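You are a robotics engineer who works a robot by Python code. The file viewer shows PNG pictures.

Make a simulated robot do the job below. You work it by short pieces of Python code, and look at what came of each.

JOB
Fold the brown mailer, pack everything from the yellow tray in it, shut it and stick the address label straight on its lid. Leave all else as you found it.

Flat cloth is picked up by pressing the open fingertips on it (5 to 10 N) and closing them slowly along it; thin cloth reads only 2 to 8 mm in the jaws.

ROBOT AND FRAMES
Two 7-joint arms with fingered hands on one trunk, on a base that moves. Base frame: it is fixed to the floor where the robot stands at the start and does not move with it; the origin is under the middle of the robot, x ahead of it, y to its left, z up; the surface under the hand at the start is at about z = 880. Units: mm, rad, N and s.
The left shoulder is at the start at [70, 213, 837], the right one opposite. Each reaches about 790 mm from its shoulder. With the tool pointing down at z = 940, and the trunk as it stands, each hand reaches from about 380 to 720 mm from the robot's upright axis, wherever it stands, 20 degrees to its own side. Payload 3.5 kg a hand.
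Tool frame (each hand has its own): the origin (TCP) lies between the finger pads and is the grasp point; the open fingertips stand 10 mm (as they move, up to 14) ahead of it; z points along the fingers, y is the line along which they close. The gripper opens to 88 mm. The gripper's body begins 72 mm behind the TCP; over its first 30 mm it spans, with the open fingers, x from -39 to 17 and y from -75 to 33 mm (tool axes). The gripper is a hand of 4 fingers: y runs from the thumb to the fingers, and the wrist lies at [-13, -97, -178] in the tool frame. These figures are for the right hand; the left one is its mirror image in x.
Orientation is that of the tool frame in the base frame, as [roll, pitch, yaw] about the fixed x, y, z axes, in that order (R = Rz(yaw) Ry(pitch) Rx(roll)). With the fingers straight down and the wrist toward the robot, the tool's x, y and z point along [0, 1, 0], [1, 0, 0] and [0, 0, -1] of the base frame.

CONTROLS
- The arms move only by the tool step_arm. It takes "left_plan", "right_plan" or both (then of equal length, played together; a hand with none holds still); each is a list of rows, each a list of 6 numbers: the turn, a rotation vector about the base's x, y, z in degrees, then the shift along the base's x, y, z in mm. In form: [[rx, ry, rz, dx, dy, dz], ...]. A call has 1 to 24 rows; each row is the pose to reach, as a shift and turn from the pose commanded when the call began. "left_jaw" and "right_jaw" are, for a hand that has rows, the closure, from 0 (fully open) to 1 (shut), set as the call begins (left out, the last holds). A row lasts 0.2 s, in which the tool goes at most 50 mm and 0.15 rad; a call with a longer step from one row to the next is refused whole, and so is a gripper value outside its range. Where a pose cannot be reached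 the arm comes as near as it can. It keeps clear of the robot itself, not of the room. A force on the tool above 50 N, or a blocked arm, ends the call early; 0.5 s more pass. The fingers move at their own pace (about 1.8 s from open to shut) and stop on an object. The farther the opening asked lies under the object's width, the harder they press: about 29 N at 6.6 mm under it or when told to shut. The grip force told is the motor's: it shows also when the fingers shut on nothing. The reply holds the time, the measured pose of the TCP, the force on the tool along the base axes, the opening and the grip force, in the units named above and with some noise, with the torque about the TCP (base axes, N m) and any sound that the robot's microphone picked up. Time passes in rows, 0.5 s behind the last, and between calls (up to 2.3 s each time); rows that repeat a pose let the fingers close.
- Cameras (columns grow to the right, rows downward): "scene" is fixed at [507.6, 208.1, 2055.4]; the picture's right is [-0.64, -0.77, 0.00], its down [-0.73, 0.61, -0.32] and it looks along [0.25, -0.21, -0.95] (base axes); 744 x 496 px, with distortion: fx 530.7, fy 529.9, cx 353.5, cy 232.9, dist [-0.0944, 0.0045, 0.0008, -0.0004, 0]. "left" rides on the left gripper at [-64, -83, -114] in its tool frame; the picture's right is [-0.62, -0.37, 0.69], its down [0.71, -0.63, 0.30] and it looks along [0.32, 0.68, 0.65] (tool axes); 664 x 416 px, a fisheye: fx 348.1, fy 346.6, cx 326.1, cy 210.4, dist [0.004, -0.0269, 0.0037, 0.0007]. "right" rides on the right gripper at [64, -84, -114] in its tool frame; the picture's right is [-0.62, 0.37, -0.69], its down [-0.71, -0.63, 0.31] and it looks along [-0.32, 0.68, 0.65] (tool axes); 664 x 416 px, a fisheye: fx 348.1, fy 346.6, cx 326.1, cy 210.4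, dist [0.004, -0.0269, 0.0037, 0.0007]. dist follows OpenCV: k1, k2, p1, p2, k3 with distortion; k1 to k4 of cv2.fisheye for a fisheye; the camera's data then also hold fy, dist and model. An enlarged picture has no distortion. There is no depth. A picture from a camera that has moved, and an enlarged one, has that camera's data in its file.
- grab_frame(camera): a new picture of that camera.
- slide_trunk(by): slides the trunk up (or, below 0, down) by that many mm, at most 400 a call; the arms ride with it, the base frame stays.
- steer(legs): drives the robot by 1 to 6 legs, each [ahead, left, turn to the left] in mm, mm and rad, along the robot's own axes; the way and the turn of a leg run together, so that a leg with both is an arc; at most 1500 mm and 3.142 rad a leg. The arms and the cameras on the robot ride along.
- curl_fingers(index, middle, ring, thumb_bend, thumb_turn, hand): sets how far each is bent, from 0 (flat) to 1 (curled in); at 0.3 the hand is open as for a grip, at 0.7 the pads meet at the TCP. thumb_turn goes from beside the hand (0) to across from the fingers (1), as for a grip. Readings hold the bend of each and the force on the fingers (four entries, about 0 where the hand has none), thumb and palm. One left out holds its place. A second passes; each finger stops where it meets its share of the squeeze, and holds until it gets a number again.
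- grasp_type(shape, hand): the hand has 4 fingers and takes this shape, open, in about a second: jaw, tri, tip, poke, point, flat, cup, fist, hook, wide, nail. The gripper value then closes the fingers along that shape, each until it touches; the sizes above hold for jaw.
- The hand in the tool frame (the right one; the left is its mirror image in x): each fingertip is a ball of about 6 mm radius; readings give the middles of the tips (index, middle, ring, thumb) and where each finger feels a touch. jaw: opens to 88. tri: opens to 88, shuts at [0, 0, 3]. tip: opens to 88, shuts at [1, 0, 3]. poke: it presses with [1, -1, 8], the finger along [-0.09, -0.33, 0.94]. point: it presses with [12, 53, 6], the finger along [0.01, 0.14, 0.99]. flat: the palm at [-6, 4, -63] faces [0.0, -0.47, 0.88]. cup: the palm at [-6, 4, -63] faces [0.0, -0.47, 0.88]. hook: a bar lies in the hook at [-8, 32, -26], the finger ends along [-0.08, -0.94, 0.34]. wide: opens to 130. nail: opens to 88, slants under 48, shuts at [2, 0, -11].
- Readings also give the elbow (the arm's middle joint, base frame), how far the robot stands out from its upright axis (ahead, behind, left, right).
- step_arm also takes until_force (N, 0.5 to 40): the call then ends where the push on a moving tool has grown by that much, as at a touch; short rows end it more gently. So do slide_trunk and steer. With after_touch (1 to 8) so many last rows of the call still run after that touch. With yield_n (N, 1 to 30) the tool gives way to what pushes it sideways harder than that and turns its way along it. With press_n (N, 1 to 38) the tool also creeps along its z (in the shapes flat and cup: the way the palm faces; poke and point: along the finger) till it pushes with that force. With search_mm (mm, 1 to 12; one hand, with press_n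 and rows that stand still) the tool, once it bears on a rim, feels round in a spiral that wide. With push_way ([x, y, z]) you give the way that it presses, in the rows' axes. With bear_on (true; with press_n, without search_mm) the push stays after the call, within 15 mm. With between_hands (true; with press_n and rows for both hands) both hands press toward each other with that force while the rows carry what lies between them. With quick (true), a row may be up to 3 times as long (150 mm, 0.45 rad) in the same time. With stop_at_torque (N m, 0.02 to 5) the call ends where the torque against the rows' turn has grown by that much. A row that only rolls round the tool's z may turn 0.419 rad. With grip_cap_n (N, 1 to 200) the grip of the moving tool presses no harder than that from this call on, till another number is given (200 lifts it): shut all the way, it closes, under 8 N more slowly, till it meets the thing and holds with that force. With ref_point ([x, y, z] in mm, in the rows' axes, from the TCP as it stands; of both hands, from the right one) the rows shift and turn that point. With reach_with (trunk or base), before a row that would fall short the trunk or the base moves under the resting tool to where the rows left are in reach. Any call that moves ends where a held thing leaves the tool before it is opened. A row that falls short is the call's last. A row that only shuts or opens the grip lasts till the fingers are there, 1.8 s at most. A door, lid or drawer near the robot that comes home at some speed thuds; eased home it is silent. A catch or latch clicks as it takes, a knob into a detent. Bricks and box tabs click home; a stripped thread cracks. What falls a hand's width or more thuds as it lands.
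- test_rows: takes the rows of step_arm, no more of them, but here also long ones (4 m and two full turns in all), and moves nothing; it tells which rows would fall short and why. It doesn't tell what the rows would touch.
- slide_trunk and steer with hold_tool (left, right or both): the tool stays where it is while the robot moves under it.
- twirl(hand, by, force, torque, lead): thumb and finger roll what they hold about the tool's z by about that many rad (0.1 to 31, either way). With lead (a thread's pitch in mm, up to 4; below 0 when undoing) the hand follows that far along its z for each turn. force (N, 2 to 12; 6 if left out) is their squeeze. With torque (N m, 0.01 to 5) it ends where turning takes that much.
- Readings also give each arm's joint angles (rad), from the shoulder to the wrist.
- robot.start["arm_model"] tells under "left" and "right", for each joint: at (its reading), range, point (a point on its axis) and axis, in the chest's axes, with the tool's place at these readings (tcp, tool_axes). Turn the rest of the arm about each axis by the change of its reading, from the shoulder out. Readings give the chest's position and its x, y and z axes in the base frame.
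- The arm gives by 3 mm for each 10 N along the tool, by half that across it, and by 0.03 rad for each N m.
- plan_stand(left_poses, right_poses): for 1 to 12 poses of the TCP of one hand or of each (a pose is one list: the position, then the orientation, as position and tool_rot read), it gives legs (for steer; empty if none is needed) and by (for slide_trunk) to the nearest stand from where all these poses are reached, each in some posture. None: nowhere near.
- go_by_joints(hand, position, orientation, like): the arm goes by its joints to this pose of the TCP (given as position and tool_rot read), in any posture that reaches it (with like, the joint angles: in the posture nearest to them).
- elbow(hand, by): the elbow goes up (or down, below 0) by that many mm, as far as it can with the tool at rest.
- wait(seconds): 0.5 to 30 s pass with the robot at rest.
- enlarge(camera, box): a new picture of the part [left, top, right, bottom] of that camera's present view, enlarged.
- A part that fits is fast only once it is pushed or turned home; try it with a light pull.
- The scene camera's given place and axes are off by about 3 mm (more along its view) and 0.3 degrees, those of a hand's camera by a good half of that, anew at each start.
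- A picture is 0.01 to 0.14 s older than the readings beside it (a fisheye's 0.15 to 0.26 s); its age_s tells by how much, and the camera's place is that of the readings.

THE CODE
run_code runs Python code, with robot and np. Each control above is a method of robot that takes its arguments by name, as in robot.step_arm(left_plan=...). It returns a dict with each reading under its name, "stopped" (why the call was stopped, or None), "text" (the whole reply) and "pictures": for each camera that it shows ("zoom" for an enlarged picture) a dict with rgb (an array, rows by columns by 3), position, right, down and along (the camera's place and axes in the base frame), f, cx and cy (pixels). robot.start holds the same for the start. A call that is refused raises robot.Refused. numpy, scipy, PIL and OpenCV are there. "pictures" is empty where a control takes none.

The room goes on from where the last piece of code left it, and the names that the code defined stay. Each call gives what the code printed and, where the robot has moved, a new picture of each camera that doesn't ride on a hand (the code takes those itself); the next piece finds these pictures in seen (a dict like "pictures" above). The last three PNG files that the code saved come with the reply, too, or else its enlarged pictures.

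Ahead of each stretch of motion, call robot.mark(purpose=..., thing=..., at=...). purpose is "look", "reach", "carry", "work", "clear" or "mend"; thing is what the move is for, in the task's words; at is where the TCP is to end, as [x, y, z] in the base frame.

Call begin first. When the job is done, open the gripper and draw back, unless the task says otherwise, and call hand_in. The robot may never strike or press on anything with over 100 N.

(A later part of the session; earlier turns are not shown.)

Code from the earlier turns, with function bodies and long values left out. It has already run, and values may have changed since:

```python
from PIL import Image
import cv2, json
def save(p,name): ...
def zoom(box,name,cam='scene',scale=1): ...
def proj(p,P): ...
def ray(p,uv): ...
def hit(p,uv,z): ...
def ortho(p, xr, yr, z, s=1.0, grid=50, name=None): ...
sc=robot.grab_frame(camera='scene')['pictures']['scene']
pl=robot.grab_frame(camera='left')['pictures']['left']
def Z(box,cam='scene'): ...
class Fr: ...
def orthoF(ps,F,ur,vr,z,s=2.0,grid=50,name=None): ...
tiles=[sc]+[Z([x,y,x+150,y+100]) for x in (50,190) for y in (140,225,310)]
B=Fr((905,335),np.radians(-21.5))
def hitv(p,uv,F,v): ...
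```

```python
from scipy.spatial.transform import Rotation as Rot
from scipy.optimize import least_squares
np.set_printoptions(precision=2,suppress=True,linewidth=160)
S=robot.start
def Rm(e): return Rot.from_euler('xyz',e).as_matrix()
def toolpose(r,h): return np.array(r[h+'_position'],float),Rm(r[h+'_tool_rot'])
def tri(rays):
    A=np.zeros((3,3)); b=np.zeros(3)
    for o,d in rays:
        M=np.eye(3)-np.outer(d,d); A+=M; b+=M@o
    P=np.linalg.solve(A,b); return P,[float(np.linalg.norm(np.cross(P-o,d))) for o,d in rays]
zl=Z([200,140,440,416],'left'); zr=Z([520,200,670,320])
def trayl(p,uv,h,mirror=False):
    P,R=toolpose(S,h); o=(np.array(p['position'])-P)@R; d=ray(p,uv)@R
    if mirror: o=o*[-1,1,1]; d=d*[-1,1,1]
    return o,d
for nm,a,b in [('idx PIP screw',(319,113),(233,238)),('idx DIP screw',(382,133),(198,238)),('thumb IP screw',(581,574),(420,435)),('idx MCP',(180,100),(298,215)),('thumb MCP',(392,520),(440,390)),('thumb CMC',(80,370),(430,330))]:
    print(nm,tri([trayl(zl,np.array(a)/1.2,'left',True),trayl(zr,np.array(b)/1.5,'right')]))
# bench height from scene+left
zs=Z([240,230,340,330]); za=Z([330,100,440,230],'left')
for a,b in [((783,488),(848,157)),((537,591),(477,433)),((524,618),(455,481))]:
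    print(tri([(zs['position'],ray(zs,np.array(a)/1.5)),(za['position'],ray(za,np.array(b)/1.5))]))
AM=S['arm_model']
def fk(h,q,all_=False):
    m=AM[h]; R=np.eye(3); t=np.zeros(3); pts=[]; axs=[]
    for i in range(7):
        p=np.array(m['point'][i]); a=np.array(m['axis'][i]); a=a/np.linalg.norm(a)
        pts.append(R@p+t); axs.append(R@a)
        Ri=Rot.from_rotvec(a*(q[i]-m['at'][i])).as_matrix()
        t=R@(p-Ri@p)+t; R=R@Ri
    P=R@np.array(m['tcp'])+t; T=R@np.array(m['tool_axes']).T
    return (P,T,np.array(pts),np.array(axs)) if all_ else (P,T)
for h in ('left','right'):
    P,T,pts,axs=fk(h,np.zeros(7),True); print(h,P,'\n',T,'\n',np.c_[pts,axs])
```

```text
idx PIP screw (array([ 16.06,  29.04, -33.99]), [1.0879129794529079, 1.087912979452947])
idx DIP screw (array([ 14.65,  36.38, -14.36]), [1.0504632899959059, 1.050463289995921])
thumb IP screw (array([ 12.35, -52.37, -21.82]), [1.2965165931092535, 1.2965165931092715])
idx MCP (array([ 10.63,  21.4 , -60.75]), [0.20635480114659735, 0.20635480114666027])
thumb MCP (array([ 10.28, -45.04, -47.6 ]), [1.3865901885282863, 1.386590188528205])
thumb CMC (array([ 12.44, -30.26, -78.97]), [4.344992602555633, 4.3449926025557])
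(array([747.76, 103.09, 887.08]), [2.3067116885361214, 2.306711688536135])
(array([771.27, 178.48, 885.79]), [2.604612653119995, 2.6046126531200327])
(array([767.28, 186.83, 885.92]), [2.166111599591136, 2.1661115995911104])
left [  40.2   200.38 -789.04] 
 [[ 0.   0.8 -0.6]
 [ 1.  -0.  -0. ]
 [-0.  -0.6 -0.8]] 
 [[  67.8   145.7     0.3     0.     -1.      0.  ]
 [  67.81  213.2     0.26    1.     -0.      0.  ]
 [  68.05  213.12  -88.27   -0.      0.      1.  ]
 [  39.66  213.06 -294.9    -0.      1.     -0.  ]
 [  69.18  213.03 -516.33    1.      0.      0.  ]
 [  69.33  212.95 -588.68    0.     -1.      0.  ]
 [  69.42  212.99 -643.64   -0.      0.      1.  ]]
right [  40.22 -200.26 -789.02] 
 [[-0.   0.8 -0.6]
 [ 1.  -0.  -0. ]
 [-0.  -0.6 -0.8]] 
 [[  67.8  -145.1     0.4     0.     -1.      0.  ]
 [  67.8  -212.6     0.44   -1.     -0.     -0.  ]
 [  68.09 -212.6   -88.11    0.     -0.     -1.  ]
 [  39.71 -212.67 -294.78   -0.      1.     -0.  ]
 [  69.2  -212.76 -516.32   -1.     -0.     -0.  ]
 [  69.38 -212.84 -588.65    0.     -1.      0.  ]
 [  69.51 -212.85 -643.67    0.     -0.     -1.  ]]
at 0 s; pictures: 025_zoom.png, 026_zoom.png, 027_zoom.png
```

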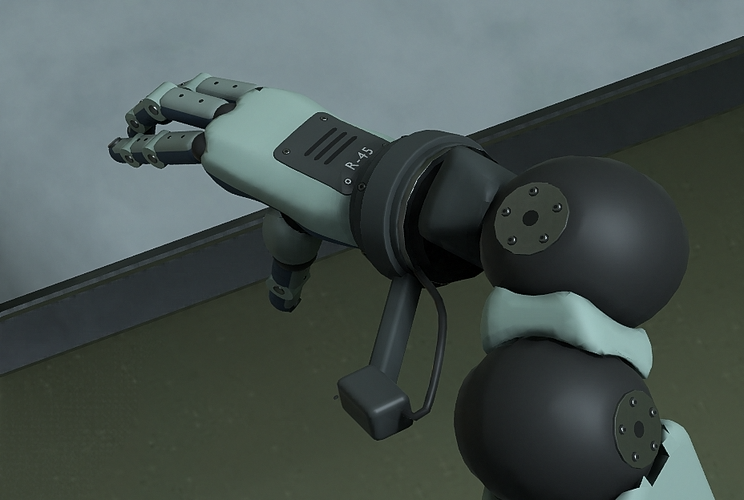

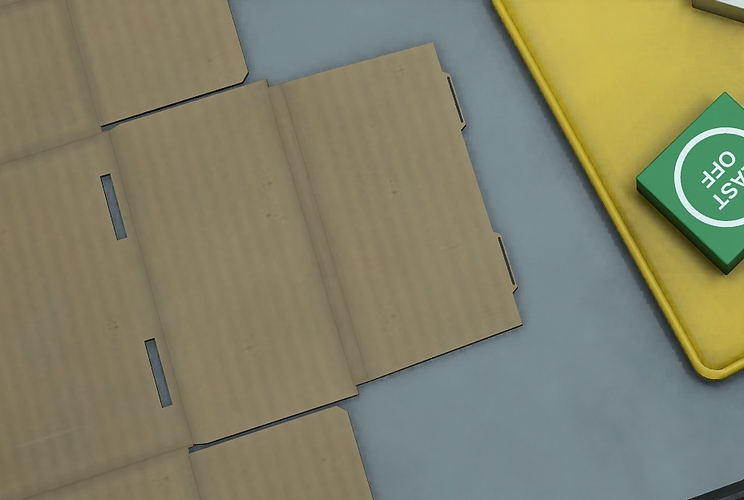

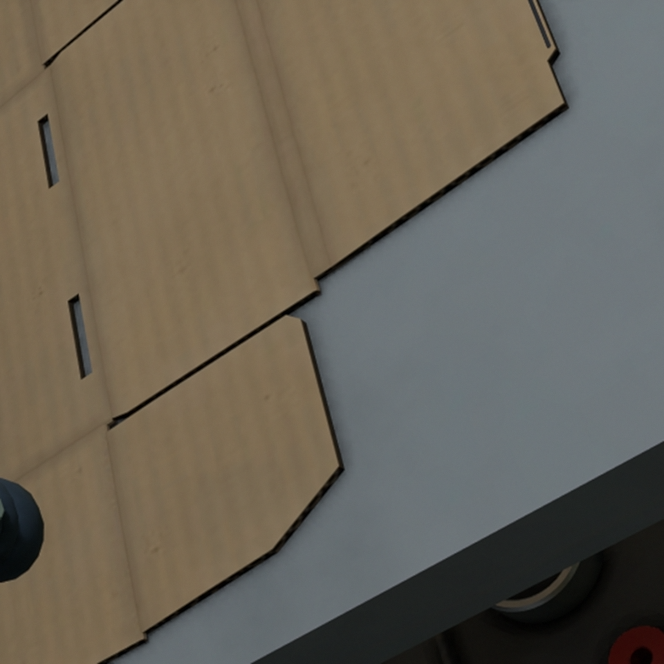

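```python
C=Fr(B.w((10.5,2,0))[:2],B.ang); ZT=882.
def rot(ax,deg): 
    a=np.array({'u':[1,0,0],'v':[0,1,0],'z':[0,0,1]}[ax] if isinstance(ax,str) else ax,float)
    return Rot.from_rotvec(a/np.linalg.norm(a)*np.radians(deg)).as_matrix()
R0=np.array([[0,1,0],[1,0,0],[0,0,-1.]]).T
def ori(yaw=0,pitch=0,roll=0):
    # yaw: tool y turned left from +u; pitch>0: fingers tip forward (wrist lower); roll about the yawed u axis (>0: fingers point left)
    return rot('z',yaw)@rot('u',roll)@rot('v',-pitch)@R0
def ik(h,P,T,q0,w=0.0,qref=None):
    lo,hi=np.array(AM[h]['range']).T; lo=lo+0.04; hi=hi-0.04
    qref=np.array(q0) if qref is None else qref
    def f(q):
        p,t=fk(h,q); return np.r_[(p-P),200*Rot.from_matrix(t@T.T).as_rotvec(),0.5*(q-qref)]
    s=least_squares(f,np.clip(q0,lo+1e-3,hi-1e-3),bounds=(lo,hi),max_nfev=60)
    return s.x,np.linalg.norm(s.fun[:6])
def ikC(h,p,T,stand,trunk,q0=None):
    P=np.array([p[0]-stand[0],p[1]-stand[1],p[2]+ZT-838-trunk])
    q0=AM[h]['at'] if q0 is None else q0
    q,e=ik(h,P,T,np.array(q0)); pts=fk(h,q,True)[2]+[stand[0],stand[1],838+trunk-ZT]
    return q,e,pts
tests=[('left',(-50,0,10),ori(0)),('left',(-50,0,10),ori(-30,10)),('right',(165,-140,10),ori(90)),('right',(165,-140,10),ori(90,35)),('right',(50,-100,60),ori(90,35)),('right',(50,-100,60),ori(0,0,60)),('right',(0,-280,10),ori(90,20)),('right',(0,-110,30),ori(90,0)),('right',(-160,0,10),ori(0,20)),('left',(0,120,10),ori(-90,20)),('left',(0,-50,30),ori(-90,0)),('right',(50,-150,280),ori(0,50))]
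for tr in (0,150,300,420):
    print('trunk',tr)
    for h,p,T in tests:
        q,e,pts=ikC(h,p,T,(-490,-100),tr); print(' ',h,p,round(e,1),q,'elbow',pts[3].round(0),'j5',pts[4].round(0))
```

```text
trunk 0
  left (-50, 0, 10) 0.0 [ 2.93  0.34  0.92  1.91  1.   -0.51 -0.07] elbow [-345.  190.  232.] j5 [-213.   10.  217.]
  left (-50, 0, 10) 0.0 [ 2.92  0.65  0.89  2.07  0.71 -0.35 -0.5 ] elbow [-350.  274.  195.] j5 [-215.   96.  199.]
  right (165, -140, 10) 39.6 [ 2.02 -0.05  0.71  0.2  -0.   -1.56 -1.26] elbow [-148. -280.   65.] j5 [  57. -259.  152.]
  right (165, -140, 10) 17.6 [ 1.83  0.11  1.26  0.2  -0.   -1.5  -1.36] elbow [-134. -318.   26.] j5 [  83. -328.   80.]
  right (50, -100, 60) 0.0 [ 2.11  0.5   1.29  1.17  0.09 -1.04 -1.25] elbow [-185. -430.   91.] j5 [   3. -322.  143.]
  right (50, -100, 60) 0.1 [ 2.14  0.7   1.56  1.72  0.72 -0.12  0.14] elbow [-216. -480.   89.] j5 [ -97. -306.  163.]
  right (0, -280, 10) 0.0 [ 2.45  0.81  0.86  1.39  0.29 -1.29 -1.56] elbow [-268. -510.  115.] j5 [ -57. -449.  154.]
  right (0, -110, 30) 0.0 [ 2.48  0.25  0.96  1.2   0.45 -1.21 -1.39] elbow [-230. -362.  177.] j5 [ -54. -232.  221.]
  right (-160, 0, 10) 0.0 [ 2.93 -0.17  1.58  1.87  1.41 -0.33  0.5 ] elbow [-362. -234.  236.] j5 [-380.  -24.  164.]
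  left (0, 120, 10) 0.0 [ 2.52  0.81  0.62  1.33 -0.14 -1.4  -1.31] elbow [-278.  316.  117.] j5 [-56. 293. 135.]
  left (0, -50, 30) 0.0 [ 2.57  0.3   0.7   1.28 -0.03 -1.25 -1.11] elbow [-248.  183.  186.] j5 [-49.  85. 208.]
  right (50, -150, 280) 0.0 [ 2.93  0.14  1.04  1.32  1.    0.02 -0.36] elbow [-346. -329.  242.] j5 [-221. -163.  325.]
trunk 150
  left (-50, 0, 10) 0.0 [ 2.72  0.29  0.8   2.24  0.81 -0.05  0.2 ] elbow [-287.  178.  362.] j5 [-193.   13.  243.]
  left (-50, 0, 10) 0.1 [ 2.38  0.82  1.13  2.34  0.87  0.19 -0.55] elbow [-262.  310.  259.] j5 [-188.  102.  225.]
  right (165, -140, 10) 12.8 [ 1.78 -0.06  0.66  0.2  -0.   -1.46 -1.4 ] elbow [-131. -276.  146.] j5 [  89. -253.  182.]
  right (165, -140, 10) 5.6 [ 1.59  0.11  1.26  0.2  -0.   -1.46 -1.59] elbow [-126. -317.  103.] j5 [  98. -327.  103.]
  right (50, -100, 60) 0.0 [ 1.96  0.57  1.04  1.4  -0.19 -0.83 -1.35] elbow [-174. -450.  193.] j5 [  10. -331.  154.]
  right (50, -100, 60) 0.1 [ 1.73  0.8   1.6   1.92  0.55  0.18 -0.08] elbow [-199. -504.  143.] j5 [ -80. -317.  169.]
  right (0, -280, 10) 0.0 [ 2.3   0.87  0.63  1.6   0.04 -1.04 -1.67] elbow [-255. -526.  226.] j5 [ -49. -459.  169.]
  right (0, -110, 30) 0.0 [ 2.34  0.33  0.81  1.56  0.22 -0.82 -1.37] elbow [-204. -387.  292.] j5 [ -39. -245.  241.]
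  right (-160, 0, 10) 11.4 [ 2.64 -0.36  1.53  2.15  1.43 -0.02  0.94] elbow [-295. -181.  340.] j5 [-364.  -27.  194.]
  left (0, 120, 10) 0.0 [ 2.38  0.82  0.35  1.52 -0.33 -1.13 -1.5 ] elbow [-259.  322.  239.] j5 [-53. 300. 157.]
  left (0, -50, 30) 0.0 [ 2.47  0.3   0.51  1.6  -0.15 -0.86 -1.23] elbow [-224.  187.  314.] j5 [-39.  90. 235.]
  right (50, -150, 280) 0.0 [2.93 0.16 0.91 1.9  0.95 0.36 0.1 ] elbow [-343. -338.  391.] j5 [-215. -160.  349.]
trunk 300
  left (-50, 0, 10) 0.0 [2.35 0.06 0.59 2.26 0.66 0.43 0.34] elbow [-195.  116.  447.] j5 [-164.    2.  257.]
  left (-50, 0, 10) 0.0 [ 1.79  0.87  1.14  2.32  0.66  0.66 -0.92] elbow [-215.  322.  291.] j5 [-156.  116.  227.]
  right (165, -140, 10) 11.7 [ 1.53 -0.07  0.64  0.2  -0.   -1.26 -1.54] elbow [-130. -275.  223.] j5 [  91. -252.  203.]
  right (165, -140, 10) 19.7 [ 1.34  0.11  1.27  0.2  -0.   -1.34 -1.83] elbow [-135. -316.  181.] j5 [  81. -326.  127.]
  right (50, -100, 60) 0.0 [ 1.68  0.52  0.95  1.33 -0.31 -0.76 -1.56] elbow [-154. -438.  269.] j5 [  13. -332.  166.]
  right (50, -100, 60) 0.1 [ 1.43  0.78  1.39  1.87  0.15  0.26 -0.41] elbow [-196. -501.  221.] j5 [ -75. -321.  165.]
  right (0, -280, 10) 0.0 [ 1.94  0.81  0.57  1.53 -0.14 -0.88 -1.84] elbow [-214. -516.  312.] j5 [ -41. -462.  182.]
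  right (0, -110, 30) 0.0 [ 2.08  0.28  0.68  1.61  0.08 -0.53 -1.49] elbow [-159. -375.  379.] j5 [ -24. -247.  256.]
  right (-160, 0, 10) 58.3 [ 2.07 -0.36  1.23  2.14  1.43  0.46  0.92] elbow [-184. -183.  377.] j5 [-289.  -38.  243.]
  left (0, 120, 10) 0.0 [ 1.99  0.77  0.32  1.44 -0.48 -0.96 -1.68] elbow [-212.  312.  321.] j5 [-46. 303. 172.]
  left (0, -50, 30) 0.0 [ 2.18  0.23  0.4   1.64 -0.23 -0.56 -1.4 ] elbow [-170.  170.  402.] j5 [-25.  89. 253.]
  right (50, -150, 280) 0.0 [ 2.79 -0.15  0.72  2.17  1.02  0.68  0.68] elbow [-303. -250.  521.] j5 [-203. -134.  358.]
trunk 420
  left (-50, 0, 10) 0.0 [1.9  0.07 0.57 2.06 0.71 0.71 0.25] elbow [-135.  118.  449.] j5 [-143.    1.  259.]
  left (-50, 0, 10) 0.1 [ 1.43  0.83  0.98  2.1   0.08  0.75 -1.45] elbow [-209.  314.  331.] j5 [-158.  134.  209.]
  right (165, -140, 10) 29.9 [ 1.33 -0.07  0.65  0.2  -0.   -1.05 -1.68] elbow [-142. -276.  286.] j5 [  71. -252.  222.]
  right (165, -140, 10) 48.7 [ 1.16  0.1   1.29  0.2  -0.   -1.18 -2.02] elbow [-153. -314.  251.] j5 [  50. -321.  158.]
  right (50, -100, 60) 0.0 [ 1.36  0.41  1.01  1.05 -0.34 -0.83 -1.72] elbow [-151. -408.  304.] j5 [  10. -325.  173.]
  right (50, -100, 60) 0.0 [ 1.45  0.55  0.84  1.61 -0.4   0.22 -0.38] elbow [-164. -449.  326.] j5 [ -78. -320.  166.]
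  right (0, -280, 10) 0.0 [ 1.55  0.72  0.66  1.27 -0.27 -0.87 -1.93] elbow [-188. -493.  349.] j5 [ -39. -460.  186.]
  right (0, -110, 30) 0.0 [ 1.79  0.2   0.6   1.46 -0.02 -0.41 -1.6 ] elbow [-132. -355.  418.] j5 [ -16. -246.  261.]
  right (-160, 0, 10) 61.9 [ 1.5  -0.36  0.98  1.82  1.43  0.95  0.71] elbow [-156. -186.  342.] j5 [-254.  -23.  224.]
  left (0, 120, 10) 0.0 [ 1.55  0.69  0.46  1.14 -0.61 -0.94 -1.72] elbow [-187.  292.  346.] j5 [-45. 303. 175.]
  left (0, -50, 30) 0.0 [ 1.87  0.16  0.34  1.49 -0.3  -0.42 -1.49] elbow [-135.  152.  438.] j5 [-17.  89. 259.]
  right (50, -150, 280) 3.9 [ 2.38 -0.36  0.64  2.14  1.43  0.88  1.18] elbow [-219. -192.  556.] j5 [-191. -113.  349.]
at 0 s; pictures: none, as the robot has not moved
```

```python
def Z(box,cam='scene'):
    return robot.enlarge(camera=cam,box=[int(round(b)) for b in box])['pictures']['zoom']
tiles2=[sc]+[Z([x,y,x+150,y+100]) for x,y in [(100,330),(220,290),(330,250),(300,160),(380,160),(300,230),(400,230)]]
orthoF(tiles2,C,(-230,150),(-680,260),ZT,1.4,50,'o.png')
# hand camera view of the same plane
lt=[pl]+[Z(b,'left') for b in ([220,20,440,160],[220,130,440,280],[400,0,640,150])]
orthoF(lt,C,(-230,150),(-680,260),ZT,1.4,50,'o2.png')
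```

```text
at 0 s; pictures: o.png, o2.png
```

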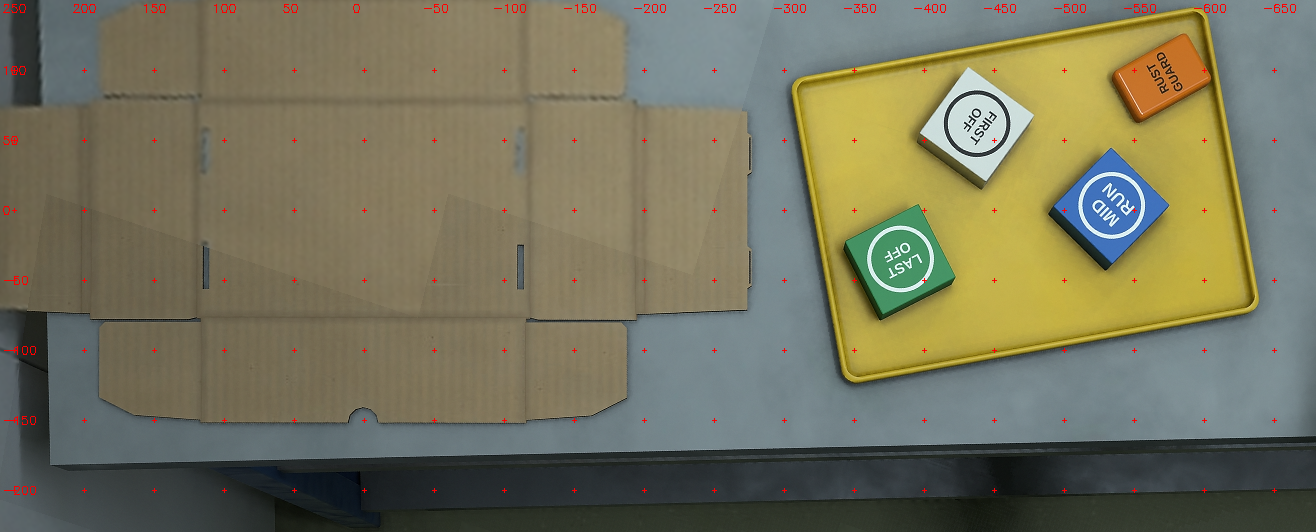

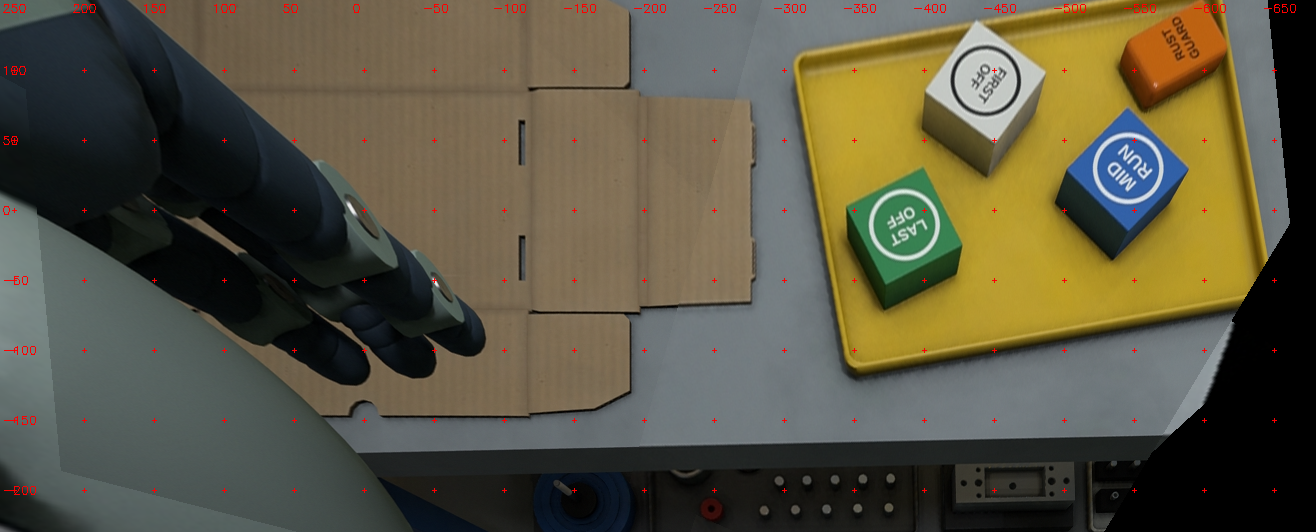

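```python
T=Fr(C.w((-177,0,0))[:2],np.radians(-20.2))
def tcp_for(pt,R,off): return np.array(pt,float)-R@np.array(off,float)
FT=(-9,89,-16)
bx=np.array([40,-35,0.])
tests=[('left',(177-8,0,10),ori(0)),('left',bx+(-8,0,10),ori(0)),('left',bx+(-20,20,10),ori(0,30)),('left',bx+(20,30,10),ori(0,0)),
 ('right',tcp_for(bx+(200,-140,10),ori(70,-7),FT),ori(70,-7)),('right',tcp_for(bx+(0,-140,100),ori(80,0),FT),ori(80,0)),
 ('right',tcp_for(bx+(-127,-70,-10),ori(60,-7),FT),ori(60,-7)),('right',tcp_for(bx+(-127,-70,-10),ori(45,-7),FT),ori(45,-7)),('right',tcp_for(bx+(-50,-70,60),ori(45,-7),FT),ori(45,-7)),
 ('right',tcp_for(bx+(-60,-230,-10),ori(45,-7),FT),ori(45,-7)),('right',bx+(0,-113,30),ori(90))]
for st in [(-410,-150),(-460,-150)]:
  for tr in (120,200,280):
    print('stand',st,'trunk',tr)
    for h,p,Tt in tests:
        q,e,pts=ikC(h,p,Tt,st,tr); print(' ',h,np.round(p),round(e,1),q,'elbow',pts[3].round(0),'j5',pts[4].round(0))
```

```text
0.13] elbow [-232.  141.  340.] j5 [-116.  -21.  239.]
  left [ 20. -15.  10.] 32.9 [2.49 0.44 1.18 2.47 1.43 0.42 0.45] elbow [-166.  165.  292.] j5 [-164.  -35.  193.]
  left [60. -5. 10.] 0.0 [ 2.83  0.34  0.59  2.14  0.67 -0.15  0.  ] elbow [-233.  145.  339.] j5 [-89.   8. 238.]
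  right [ 201. -257.    5.] 0.0 [ 2.19  0.21  0.67  0.98  0.41 -1.04 -1.41] elbow [ -92. -406.  229.] j5 [ 120. -335.  220.]
  right [  16. -261.   84.] 0.0 [ 2.75  0.64  0.7   1.85  0.34 -0.9  -1.28] elbow [-228. -523.  298.] j5 [ -49. -389.  288.]
  right [-140. -179.  -15.] 10.8 [ 1.93  0.49  2.06  2.47  1.43 -0.3  -0.46] elbow [ -92. -478.  187.] j5 [-186. -280.  231.]
  right [-157. -162.  -15.] 18.0 [ 2.11  0.33  1.97  2.47  1.43 -0.29 -0.04] elbow [-102. -432.  236.] j5 [-220. -242.  236.]
  right [ -80. -162.   55.] 0.0 [ 2.87  0.42  1.06  2.23  0.58 -0.48 -0.3 ] elbow [-254. -459.  343.] j5 [-173. -259.  283.]
  right [ -90. -322.  -15.] 10.8 [ 2.    1.1   1.92  2.47  1.43 -0.41 -0.81] elbow [-202. -613.  151.] j5 [-168. -406.  227.]
  right [  40. -148.   30.] 0.0 [ 2.45  0.36  0.86  1.69  0.23 -0.79 -1.27] elbow [-148. -446.  284.] j5 [   4. -288.  239.]
stand (-410, -150) trunk 200
  left [169   0  10] 0.0 [ 2.29  0.4   0.78  1.71  0.81  0.03 -0.3 ] elbow [-119.  159.  326.] j5 [ 30.  13. 247.]
  left [ 32. -35.  10.] 0.1 [2.62 0.28 0.71 2.29 0.76 0.13 0.21] elbow [-179.  126.  396.] j5 [-101.  -24.  251.]
  left [ 20. -15.  10.] 37.1 [2.34 0.09 0.86 2.47 1.43 0.73 0.88] elbow [-116.   69.  348.] j5 [-148.  -67.  174.]
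  left [60. -5. 10.] 0.0 [2.58 0.38 0.65 2.21 0.74 0.13 0.04] elbow [-174.  157.  382.] j5 [-73.   7. 251.]
  right [ 201. -257.    5.] 0.0 [ 2.09  0.25  0.65  1.09  0.31 -0.87 -1.4 ] elbow [ -79. -418.  281.] j5 [ 125. -342.  229.]
  right [  16. -261.   84.] 0.0 [ 2.64  0.66  0.63  1.99  0.29 -0.68 -1.35] elbow [-205. -530.  359.] j5 [ -40. -392.  301.]
  right [-140. -179.  -15.] 25.4 [ 1.71  0.44  1.89  2.47  1.43 -0.02 -0.55] elbow [ -68. -464.  206.] j5 [-150. -260.  244.]
  right [-157. -162.  -15.] 33.6 [ 1.92  0.22  1.75  2.47  1.43 -0.01 -0.05] elbow [ -68. -401.  262.] j5 [-188. -212.  250.]
  right [ -80. -162.   55.] 0.0 [ 2.65  0.39  1.09  2.37  0.64 -0.17 -0.28] elbow [-197. -450.  400.] j5 [-159. -254.  299.]
  right [ -90. -322.  -15.] 25.1 [ 1.55  1.11  2.04  2.47  1.43 -0.15 -0.95] elbow [-188. -616.  167.] j5 [-128. -412.  239.]
  right [  40. -148.   30.] 0.0 [ 2.34  0.34  0.77  1.78  0.15 -0.6  -1.33] elbow [-123. -441.  340.] j5 [  13. -288.  250.]
stand (-410, -150) trunk 280
  left [169   0  10] 0.0 [ 2.08  0.43  0.81  1.71  0.77  0.22 -0.33] elbow [-91. 166. 355.] j5 [ 42.  18. 253.]
  left [ 32. -35.  10.] 0.0 [2.3  0.28 0.75 2.28 0.86 0.41 0.23] elbow [-114.  127.  414.] j5 [-82. -29. 258.]
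  left [ 20. -15.  10.] 19.2 [ 2.16 -0.36  0.46  2.47  1.43  0.99  1.47] elbow [-102.  -53.  365.] j5 [-165.  -65.  151.]
  left [60. -5. 10.] 0.0 [ 2.17  0.52  0.87  2.19  0.97  0.43 -0.03] elbow [-112.  191.  372.] j5 [-53.   8. 258.]
  right [ 201. -257.    5.] 0.0 [ 1.94  0.25  0.62  1.09  0.22 -0.74 -1.42] elbow [ -63. -418.  321.] j5 [ 131. -346.  236.]
  right [  16. -261.   84.] 0.0 [ 2.38  0.74  0.74  2.05  0.41 -0.47 -1.51] elbow [-169. -548.  389.] j5 [ -28. -393.  312.]
  right [-140. -179.  -15.] 20.6 [ 1.43  0.45  1.75  2.47  1.43  0.34 -0.67] elbow [ -66. -467.  204.] j5 [-133. -257.  241.]
  right [-157. -162.  -15.] 29.3 [ 1.69  0.17  1.52  2.47  1.43  0.38 -0.07] elbow [ -48. -385.  270.] j5 [-173. -201.  246.]
  right [ -80. -162.   55.] 0.0 [ 2.48  0.26  0.95  2.43  0.57  0.14 -0.29] elbow [-150. -414.  456.] j5 [-141. -245.  310.]
  right [ -90. -322.  -15.] 19.9 [ 0.98  1.09  2.29  2.47  1.43  0.19 -1.12] elbow [-202. -614.  167.] j5 [-115. -420.  236.]
  right [  40. -148.   30.] 0.0 [ 2.18  0.3   0.7   1.79  0.09 -0.44 -1.42] elbow [ -94. -431.  384.] j5 [  22. -288.  257.]
stand (-460, -150) trunk 120
  left [169   0  10] 0.0 [ 2.45  0.15  0.47  1.41  0.53 -0.38 -0.23] elbow [-186.   93.  287.] j5 [ 11.   6. 226.]
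  left [ 32. -35.  10.] 0.1 [ 2.7   0.3   0.73  2.02  0.78 -0.16  0.  ] elbow [-250.  133.  327.] j5 [-117.  -22.  238.]
  left [ 20. -15.  10.] 0.0 [2.73 0.27 0.71 2.45 0.94 0.63 0.4 ] elbow [-257.  124.  333.] j5 [-191.  -19.  175.]
  left [60. -5. 10.] 0.0 [ 2.63  0.38  0.71  1.92  0.8  -0.15 -0.15] elbow [-237.  156.  312.] j5 [-89.   6. 238.]
  right [ 201. -257.    5.] 0.1 [ 1.87 -0.    0.5   0.23  0.06 -1.43 -1.18] elbow [-103. -347.  141.] j5 [ 115. -335.  188.]
  right [  16. -261.   84.] 0.0 [ 2.61  0.55  0.72  1.63  0.35 -0.97 -1.35] elbow [-242. -500.  292.] j5 [ -52. -383.  287.]
  right [-140. -179.  -15.] 0.0 [ 2.54  0.56  1.19  2.38  0.7  -0.27 -0.61] elbow [-235. -497.  289.] j5 [-200. -286.  226.]
  right [-157. -162.  -15.] 0.0 [ 2.77  0.37  1.08  2.44  0.57 -0.21 -0.18] elbow [-278. -446.  337.] j5 [-237. -256.  227.]
  right [ -80. -162.   55.] 0.0 [ 2.76  0.38  1.01  2.08  0.61 -0.48 -0.44] elbow [-273. -449.  334.] j5 [-175. -255.  284.]
  right [ -90. -322.  -15.] 0.0 [ 2.7   0.97  0.9   2.35  0.91 -0.35 -0.89] elbow [-298. -594.  236.] j5 [-181. -404.  224.]
  right [  40. -148.   30.] 0.0 [ 2.35  0.28  0.86  1.45  0.26 -0.9  -1.36] elbow [-173. -424.  266.] j5 [  -3. -281.  236.]
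stand (-460, -150) trunk 200
  left [169   0  10] 0.0 [ 2.3   0.19  0.51  1.48  0.53 -0.16 -0.24] elbow [-158.  105.  333.] j5 [ 20.  10. 238.]
  left [ 32. -35.  10.] 0.0 [2.48 0.33 0.76 2.09 0.82 0.1  0.04] elbow [-200.  139.  369.] j5 [-102.  -23.  250.]
  left [ 20. -15.  10.] 0.1 [ 2.54 -0.1   0.5   2.45  0.89  0.9   0.76] elbow [-206.   21.  384.] j5 [-178.  -41.  171.]
  left [60. -5. 10.] 0.0 [ 2.47  0.38  0.67  2.    0.74  0.08 -0.1 ] elbow [-200.  155.  362.] j5 [-76.   8. 249.]
  right [ 201. -257.    5.] 0.0 [ 1.87  0.06  0.6   0.52  0.29 -1.15 -1.43] elbow [-103. -365.  221.] j5 [ 118. -330.  214.]
  right [  16. -261.   84.] 0.0 [ 2.52  0.57  0.63  1.77  0.25 -0.77 -1.39] elbow [-225. -507.  354.] j5 [ -44. -388.  298.]
  right [-140. -179.  -15.] 0.0 [ 2.21  0.54  1.24  2.45  0.82  0.04 -0.67] elbow [-173. -491.  310.] j5 [-182. -280.  237.]
  right [-157. -162.  -15.] 6.5 [ 1.84  0.37  1.75  2.47  1.43  0.11 -0.21] elbow [-119. -443.  238.] j5 [-212. -240.  242.]
  right [ -80. -162.   55.] 0.0 [ 2.64  0.33  0.93  2.21  0.53 -0.21 -0.42] elbow [-239. -436.  400.] j5 [-162. -253.  297.]
  right [ -90. -322.  -15.] 0.0 [ 2.51  0.99  0.79  2.42  0.8  -0.06 -0.96] elbow [-270. -597.  290.] j5 [-164. -408.  234.]
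  right [  40. -148.   30.] 0.0 [ 2.24  0.28  0.78  1.54  0.17 -0.73 -1.39] elbow [-153. -424.  320.] j5 [   5. -284.  246.]
stand (-460, -150) trunk 280
  left [169   0  10] 0.0 [ 2.15  0.15  0.43  1.48  0.42 -0.02 -0.19] elbow [-133.   96.  376.] j5 [ 28.  12. 245.]
  left [ 32. -35.  10.] 0.0 [ 2.14  0.4   0.89  2.07  0.95  0.38 -0.01] elbow [-147.  159.  373.] j5 [-84. -22. 258.]
  left [ 20. -15.  10.] 0.0 [ 2.16 -0.36  0.36  2.34  1.25  1.04  1.3 ] elbow [-151.  -51.  367.] j5 [-180.  -63.  145.]
  left [60. -5. 10.] 0.0 [ 2.18  0.45  0.77  1.98  0.81  0.32 -0.15] elbow [-156.  173.  378.] j5 [-60.  11. 256.]
  right [ 201. -257.    5.] 0.0 [ 1.73  0.07  0.61  0.53  0.24 -1.03 -1.46] elbow [ -97. -368.  260.] j5 [ 121. -333.  222.]
  right [  16. -261.   84.] 0.0 [ 2.38  0.56  0.56  1.83  0.17 -0.59 -1.46] elbow [-198. -507.  408.] j5 [ -35. -391.  307.]
  right [-140. -179.  -15.] 0.0 [ 2.15  0.39  0.9   2.42  0.54  0.32 -0.79] elbow [-146. -453.  376.] j5 [-163. -275.  241.]
  right [-157. -162.  -15.] 1.0 [ 1.61  0.35  1.58  2.47  1.43  0.47 -0.26] elbow [-105. -436.  247.] j5 [-197. -233.  245.]
  right [ -80. -162.   55.] 0.0 [ 2.46  0.24  0.83  2.26  0.46  0.06 -0.44] elbow [-194. -413.  451.] j5 [-146. -249.  308.]
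  right [ -90. -322.  -15.] 0.0 [ 2.12  1.04  0.88  2.39  0.77  0.2  -1.13] elbow [-238. -605.  309.] j5 [-146. -415.  238.]
  right [  40. -148.   30.] 0.0 [ 2.09  0.25  0.71  1.55  0.1  -0.59 -1.46] elbow [-130. -416.  364.] j5 [  13. -285.  253.]
at 0 s; pictures: none, as the robot has not moved
```

```python
LAST={'r':S}
def show(r,hs=('left','right')):
    LAST['r']=r
    print('t',r['clock'],'stopped',r['stopped'])
    for h in hs:
        if h+'_position' not in r: continue
        P,R=toolpose(r,h); Rt=T.R.T@R
        print(' ',h,'T',(T.l(P)-[0,0,ZT]).round(1),'y',Rt[:,1].round(2),'z',Rt[:,2].round(2),'F',(np.array(r[h+'_ft_force'])@T.R).round(1),'w',r[h+'_gripper_width'],'g',r[h+'_grasp_force'],'ff',r[h+'_finger forces'],'elbow',(T.l(r[h+'_elbow'])-[0,0,ZT]).round(0))
    for ln in r['text'].split('\n'):
        if any(w in ln.lower() for w in ('sound','click','thud','short','crack','touch')): print('  >',ln)
def leg_to(r,xy,head):
    x,y,th=r['robot x, y, heading']; d=np.array([xy[0]-x,xy[1]-y]); c,s=np.cos(th),np.sin(th)
    d=np.array([c*d[0]+s*d[1],-s*d[0]+c*d[1]]); t=head-th
    V=np.eye(2) if abs(t)<1e-4 else np.array([[np.sin(t),-(1-np.cos(t))],[1-np.cos(t),np.sin(t)]])/t
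    a=np.linalg.solve(V,d); return [float(a[0]),float(a[1]),float(t)]
def W(p): return T.w(np.array(p,float)+[0,0,ZT])
def mark(purpose,thing,p): robot.mark(purpose=purpose,thing=thing,at=[float(x) for x in W(p)])
mark('reach','brown mailer',(169,0,10))
lg=leg_to(S,T.w((-460,-150,0)),T.ang); print(lg)
r=robot.steer(legs=[lg]); show(r); print(r['robot x, y, heading'],T.l(list(r['robot x, y, heading'][:2])+[0]))
r=robot.slide_trunk(by=180,hold_tool='both'); show(r); print(r['text'])
```

```text
[190.2115292407942, 455.8149525851134, -0.35255650890285456]
t 5.9 stopped stopped in leg 1: the robot was blocked (the scanner: something stands in the base's way); the commanded pose is now the measured one
  left T [ -92.3 -175.5  218.4] y [ 0.97  0.25 -0.  ] z [-0. -0. -1.] F [-0.5  1.   0.3] w 87.6 g 0.0 ff [0.0, 0.0, 0.0, 0.0, 0.0, 0.0] elbow [-396. -261.  217.]
  right T [ -13.7 -656.4  195.8] y [ 0.97  0.25 -0.  ] z [-0. -0. -1.] F [0.6 0.5 0.3] w 87.6 g 0.0 ff [0.0, 0.0, 0.0, 0.0, 0.1, 0.0] elbow [-334. -692.  231.]
[58.7, 119.7, -0.097] [-553.49 -500.06    0.  ]
t 9.2 stopped None
  left T [ -91.4 -177.   218.4] y [ 0.97  0.25 -0.  ] z [-0. -0. -1.] F [-0.1 -0.1 -0.6] w 87.6 g 0.0 ff [0.0, 0.1, 0.0, 0.0, 0.0, 0.1] elbow [-467. -168.  402.]
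  right T [ -15.5 -656.4  196.1] y [ 0.97  0.25 -0.  ] z [-0.  0. -1.] F [-0.1  0.3 -0.1] w 87.6 g 0.0 ff [0.1, 0.0, 0.1, 0.0, 0.0, 0.0] elbow [-320. -844.  357.]
clock: 9.2
left_position: [603.9, 263.3, 1100.4]
left_tool_rot: [-3.139, 0.002, 1.47]
left_ft_force: [-0.1, -0.1, -0.6]
left_wrist_torque: [0.02, 0.02, 0.03]
left_gripper_width: 87.6
left_grasp_force: 0.0
left_shape: jaw
left_bend: [0.3, 0.3, 0.3, 0.3, 0.97]
left_finger forces: [0.0, 0.1, 0.0, 0.0, 0.0, 0.1]
left_fingertips: [[-4.4, 48.7, 2.1], [9.5, 50.0, 2.9], [22.9, 50.2, 0.8], [0.2, -49.9, 0.3]]
left_joint angles: [2.882, 0.351, 0.595, 1.574, 0.855, -0.614, -0.433]
left_elbow: [254.5, 401.8, 1284.0]
right_position: [509.6, -212.8, 1078.1]
right_tool_rot: [-3.14, -0.001, 1.469]
right_ft_force: [0.0, 0.3, -0.1]
right_wrist_torque: [0.03, -0.02, -0.01]
right_gripper_width: 87.6
right_grasp_force: 0.0
right_shape: jaw
right_bend: [0.3, 0.3, 0.3, 0.3, 0.97]
right_finger forces: [0.1, 0.0, 0.1, 0.0, 0.0, 0.0]
right_fingertips: [[4.9, 49.1, 2.0], [-8.8, 49.8, 3.0], [-23.7, 50.3, 0.5], [-0.2, -50.6, 0.4]]
right_joint angles: [2.936, 0.719, 0.703, 1.738, 1.143, -0.456, -0.684]
right_elbow: [159.3, -283.8, 1239.4]
trunk travel left (down, up): [-580.0, 260.0]
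robot x, y, heading: [58.7, 119.7, -0.097]
stands out: [591.0, 265.0, 373.0, 472.0]
chest position: [61.0, 121.3, 1017.0]
chest axes: [[0.9948, -0.1017, -0.0024], [0.1017, 0.9948, 0.0005], [0.0023, -0.0007, 1.0]]
stops so far: 1
at 9 s; pictures: scene
```

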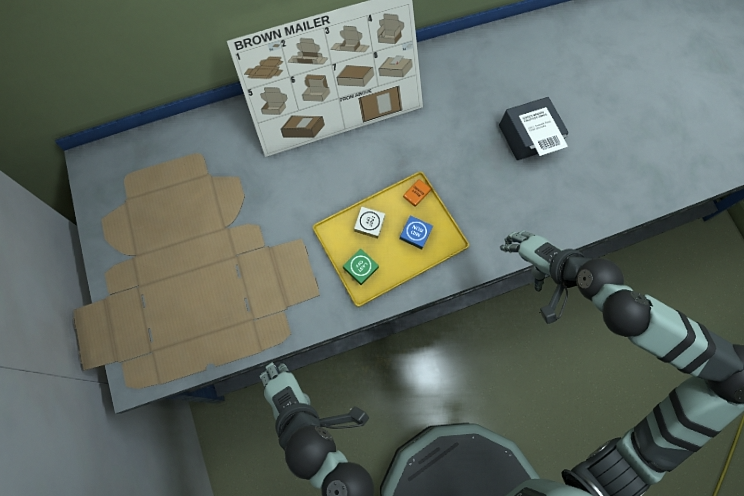

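```python
sc=robot.grab_frame(camera='scene')['pictures']['scene']
pl=robot.grab_frame(camera='left')['pictures']['left']; pr=robot.grab_frame(camera='right')['pictures']['right']
im=orthoF([sc],T,(-1000,500),(-1400,500),0,0.55,100)
def px(p): return (int((500-p[1])*0.55),int((500-p[0])*0.55))
for c,col in (((-553,-500),(0,255,0)),((-460,-150),(255,255,0)),(T.l((0,0,0))[:2],(0,255,255))): cv2.circle(im,px(c),int(270*0.55),col,1)
Image.fromarray(im).save('o.png')
Image.fromarray(np.vstack([pl['rgb'],pr['rgb']])).save('h.png')
zoom([180,370,420,496],'a.png','scene',1.5)
```

```text
at 9 s; pictures: o.png, h.png, a.png
```

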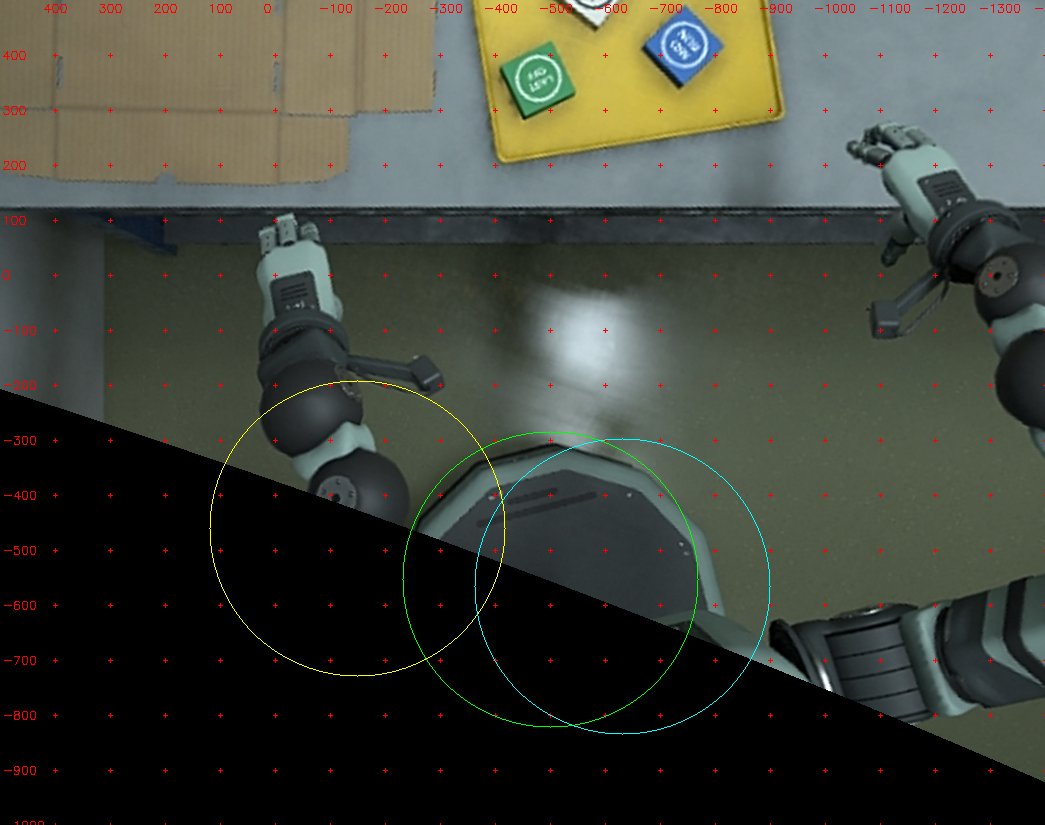

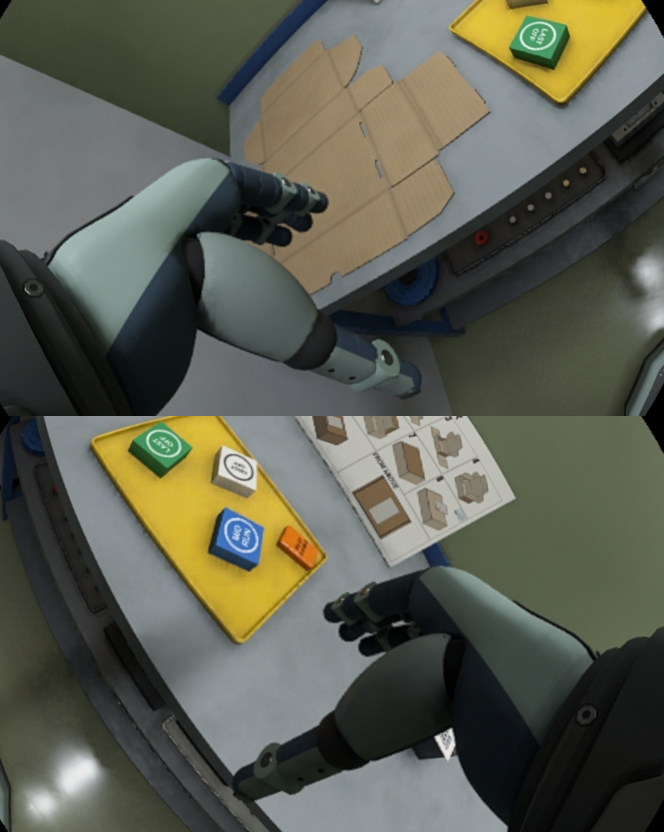

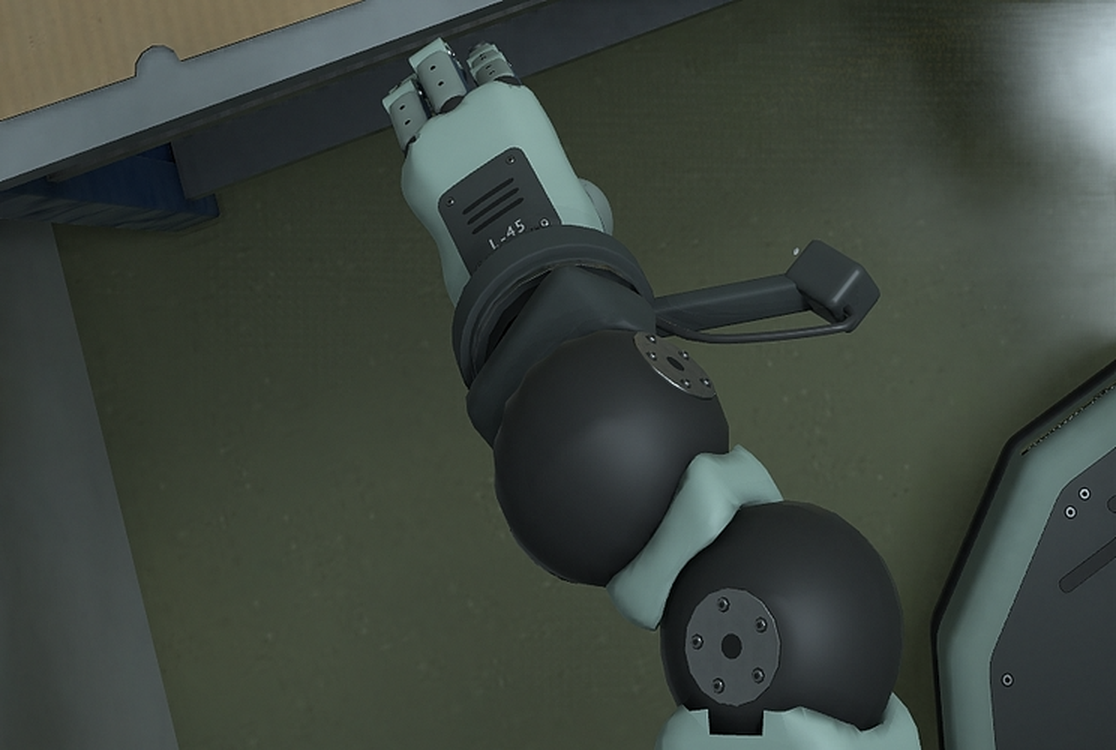

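```python
def camdata(h,P,R):
    # world pose of a hand camera for tool pose P,R
    base=pl if h=='left' else pr
    c=CAMT[h]; d=dict(base); d['position']=P+R@c[0]; d['right']=R@c[1]; d['down']=R@c[2]; d['along']=R@c[3]; return d
CAMT={}
for h,p in (('left',pl),('right',pr)):
    P,R=toolpose(LAST['r'],h); CAMT[h]=[(p['position']-P)@R,p['right']@R,p['down']@R,p['along']@R]
print(CAMT)
def chestF(r): return np.array(r['chest position']),np.array(r['chest axes']).T
def ikW(h,P,R,r=None,q0=None):
    r=r or LAST['r']; cp,cR=chestF(r); q0=np.array(r[h+'_joint angles']) if q0 is None else q0
    q,e=ik(h,(P-cp)@cR,cR.T@R,q0); pts=fk(h,q,True)[2]@cR.T+cp
    return q,e,T.l(pts)-[0,0,ZT]
poly=np.array([(0,230),(210,150),(335,190),(335,305),(425,375),(425,416),(0,416)],np.int32)
G=T.w([(u,v,100) for u in (-400,-550,-700,-850) for v in (-220,-80,60,200)])
P0,R0l=toolpose(LAST['r'],'left'); res=[]
for yaw in range(-30,100,15):
  for pitch in range(-70,1,10):
    for roll in range(-45,46,15):
        R=T.R@ori(yaw,pitch,roll); c=camdata('left',P0,R); uv=proj(c,G)
        ok=[(5<a<659 and 5<b<411 and cv2.pointPolygonTest(poly,(float(a),float(b)),False)<0) for a,b in uv]
        res.append((sum(ok),-np.degrees(Rot.from_matrix(R@R0l.T).magnitude()),yaw,pitch,roll))
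res.sort(reverse=True)
for x in [x for x in res if x[0]>=14 and x[1]>-75][:14]:
    q,e,pts=ikW('left',P0,T.R@ori(*x[2:])); print(x,round(e,1),q,pts[3].round(0))
```

```text
{'left': [array([ -64.42,  -84.46, -113.15]), array([-0.62, -0.37,  0.69]), array([ 0.72, -0.63,  0.31]), array([0.32, 0.69, 0.65])], 'right': [array([  65.75,  -82.88, -116.2 ]), array([-0.62,  0.37, -0.69]), array([-0.71, -0.63,  0.31]), array([-0.32,  0.68,  0.65])]}
(16, np.float64(-30.648978596904378), 30, -20, 15) 0.0 [ 2.64 -0.24  0.02  1.04  0.76 -1.35 -0.39] [-364. -302.  373.]
(16, np.float64(-33.453633000799535), 15, -30, 15) 0.0 [ 2.57 -0.23 -0.1   0.93  0.51 -1.53 -0.46] [-348. -293.  361.]
(16, np.float64(-34.70914670702605), 0, -30, 15) 0.0 [ 2.62 -0.2   0.    1.01  0.52 -1.43 -0.68] [-362. -288.  372.]
(16, np.float64(-38.352586066473506), 30, -30, 15) 0.0 [ 2.51 -0.25 -0.19  0.85  0.48 -1.64 -0.22] [-335. -293.  350.]
(16, np.float64(-39.855017028699905), 15, -40, 0) 0.0 [ 2.42 -0.06 -0.04  0.68  0.3  -1.8  -0.27] [-326. -237.  338.]
(16, np.float64(-41.08340349594299), 30, -20, 30) 16.9 [ 2.54 -0.36 -0.03  0.95  1.14 -1.3  -0.76] [-340. -330.  347.]
(16, np.float64(-41.20777085936689), 45, -20, 15) 0.0 [ 2.57 -0.3  -0.14  0.96  0.7  -1.5  -0.14] [-348. -312.  358.]
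(16, np.float64(-41.70056035448266), -15, -30, 0) 0.0 [ 2.58 -0.01  0.12  0.93  0.36 -1.54 -0.77] [-362. -235.  370.]
(16, np.float64(-42.29550289380112), 0, -40, 0) 0.0 [ 2.41 -0.07 -0.02  0.67  0.23 -1.81 -0.46] [-324. -239.  336.]
(16, np.float64(-42.58596787486993), 15, -40, 15) 0.0 [ 2.39 -0.22 -0.24  0.67  0.26 -1.81 -0.28] [-314. -276.  329.]
(16, np.float64(-43.087551684343076), 0, -40, 15) 0.0 [ 2.46 -0.24 -0.19  0.78  0.28 -1.7  -0.52] [-327. -286.  342.]
(16, np.float64(-45.49491171057209), 45, -10, 30) 18.7 [ 2.51 -0.36  0.08  0.89  1.43 -1.13 -0.75] [-334. -332.  341.]
(16, np.float64(-46.904557904686165), 30, -40, 15) 0.0 [ 2.34 -0.19 -0.28  0.57  0.23 -1.92 -0.03] [-305. -263.  317.]
(16, np.float64(-47.45187223126289), 30, -30, 30) 0.0 [ 2.45 -0.36 -0.41  0.81 -0.04 -1.7   0.18] [-323. -316.  334.]
at 9 s; pictures: none, as the robot has not moved
```

```python
CMD={}
def sync(h=None,r=None):
    r=r or LAST['r']
    for k in ([h] if h else ['left','right']):
        P,R=toolpose(r,k); CMD[k]=(T.l(P)-[0,0,ZT],T.R.T@R)
def slerp(Ra,Rb,t): return Rot.from_rotvec(Rot.from_matrix(Rb@Ra.T).as_rotvec()*t).as_matrix()@Ra
def path(start,wps,mm=35,deg=7.0):
    # wps: list of (p,R) or (p,R,mm); straight pieces, in table frame
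    out=[]; p0,Ra=start
    for w in wps:
        p1=np.array(w[0],float); Rb=Ra if w[1] is None else w[1]; m=w[2] if len(w)>2 else mm
        a=np.degrees(Rot.from_matrix(Rb@Ra.T).magnitude())
        n=max(1,int(np.ceil(max(np.linalg.norm(p1-p0)/m,a/deg)-1e-6)))
        for i in range(1,n+1): out.append((p0+(p1-p0)*i/n,slerp(Ra,Rb,i/n)))
        p0,Ra=p1,Rb
    return out
def rows(h,poses):
    p0,Ra=CMD[h]
    return [[float(x) for x in np.r_[np.degrees(T.R@Rot.from_matrix(R@Ra.T).as_rotvec()),T.R@(np.array(p)-p0)]] for p,R in poses]
def play(L=None,Rr=None,lj=None,rj=None,quiet=False,**kw):
    n=max(len(L or []),len(Rr or []))
    if L: L=L+[L[-1]]*(n-len(L))
    if Rr: Rr=Rr+[Rr[-1]]*(n-len(Rr))
    nch=int(np.ceil(n/24)); sz=int(np.ceil(n/nch))
    for i in range(0,n,sz):
        a=dict(kw)
        if L:
            a['left_plan']=rows('left',L[i:i+sz])
            if lj is not None and i==0: a['left_jaw']=lj
        if Rr:
            a['right_plan']=rows('right',Rr[i:i+sz])
            if rj is not None and i==0: a['right_jaw']=rj
        r=robot.step_arm(**a); LAST['r']=r
        for h,pp in (('left',L),('right',Rr)):
            if pp:
                if r['stopped'] or 'press_n' in kw or 'yield_n' in kw: sync(h,r)
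                else:
                    CMD[h]=(np.array(pp[i:i+sz][-1][0],float),pp[i:i+sz][-1][1])
                    e=T.l(r[h+'_position'])-[0,0,ZT]-CMD[h][0]
                    if np.linalg.norm(e)>2.5: print('   dev',h,e.round(1))
        if r['stopped']: break
    if not quiet or r['stopped']: show(r,[h for h,pp in (('left',L),('right',Rr)) if pp])
    return r
def test(L=None,Rr=None):
    a={}
    def sub(x): 
        if len(x)<=24: return x
        return [x[int(round(i))] for i in np.linspace(0,len(x)-1,24)]
    n=max(len(L or []),len(Rr or []))
    if L: a['left_plan']=rows('left',sub(L+[L[-1]]*(n-len(L))))
    if Rr: a['right_plan']=rows('right',sub(Rr+[Rr[-1]]*(n-len(Rr))))
    t=robot.test_rows(**a); print(t['text'][:900]); return t
def grab(c): return robot.grab_frame(camera=c)['pictures'][c]
sync()
mark('look',"floor in the base's way",CMD['left'][0])
r=play(L=path(CMD['left'],[(CMD['left'][0],ori(30,-20,15))]))
pl=grab('left'); Image.fromarray(pl['rgb']).resize((1328,832),Image.LANCZOS).save('l.png')
im=orthoF([pl],T,(-1200,200),(-900,600),0,0.6,100)
def px(p): return (int((600-p[1])*0.6),int((200-p[0])*0.6))
for c,col in (((-553,-500),(0,255,0)),((-460,-150),(255,255,0))): cv2.circle(im,px(c),int(270*0.6),col,1)
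Image.fromarray(im).save('o.png')
```

```text
dev left [-2.1  1.7  0.2]
t 11.3 stopped None
  left T [ -93.5 -175.4  218.6] y [ 0.77  0.55 -0.33] z [-0.42  0.04 -0.91] F [-0.8 -0.2  0.1] w 87.6 g 0.0 ff [0.1, 0.1, 0.1, 0.0, 0.0, 0.1] elbow [-354. -296.  368.]
at 11 s; pictures: scene, l.png, o.png
```

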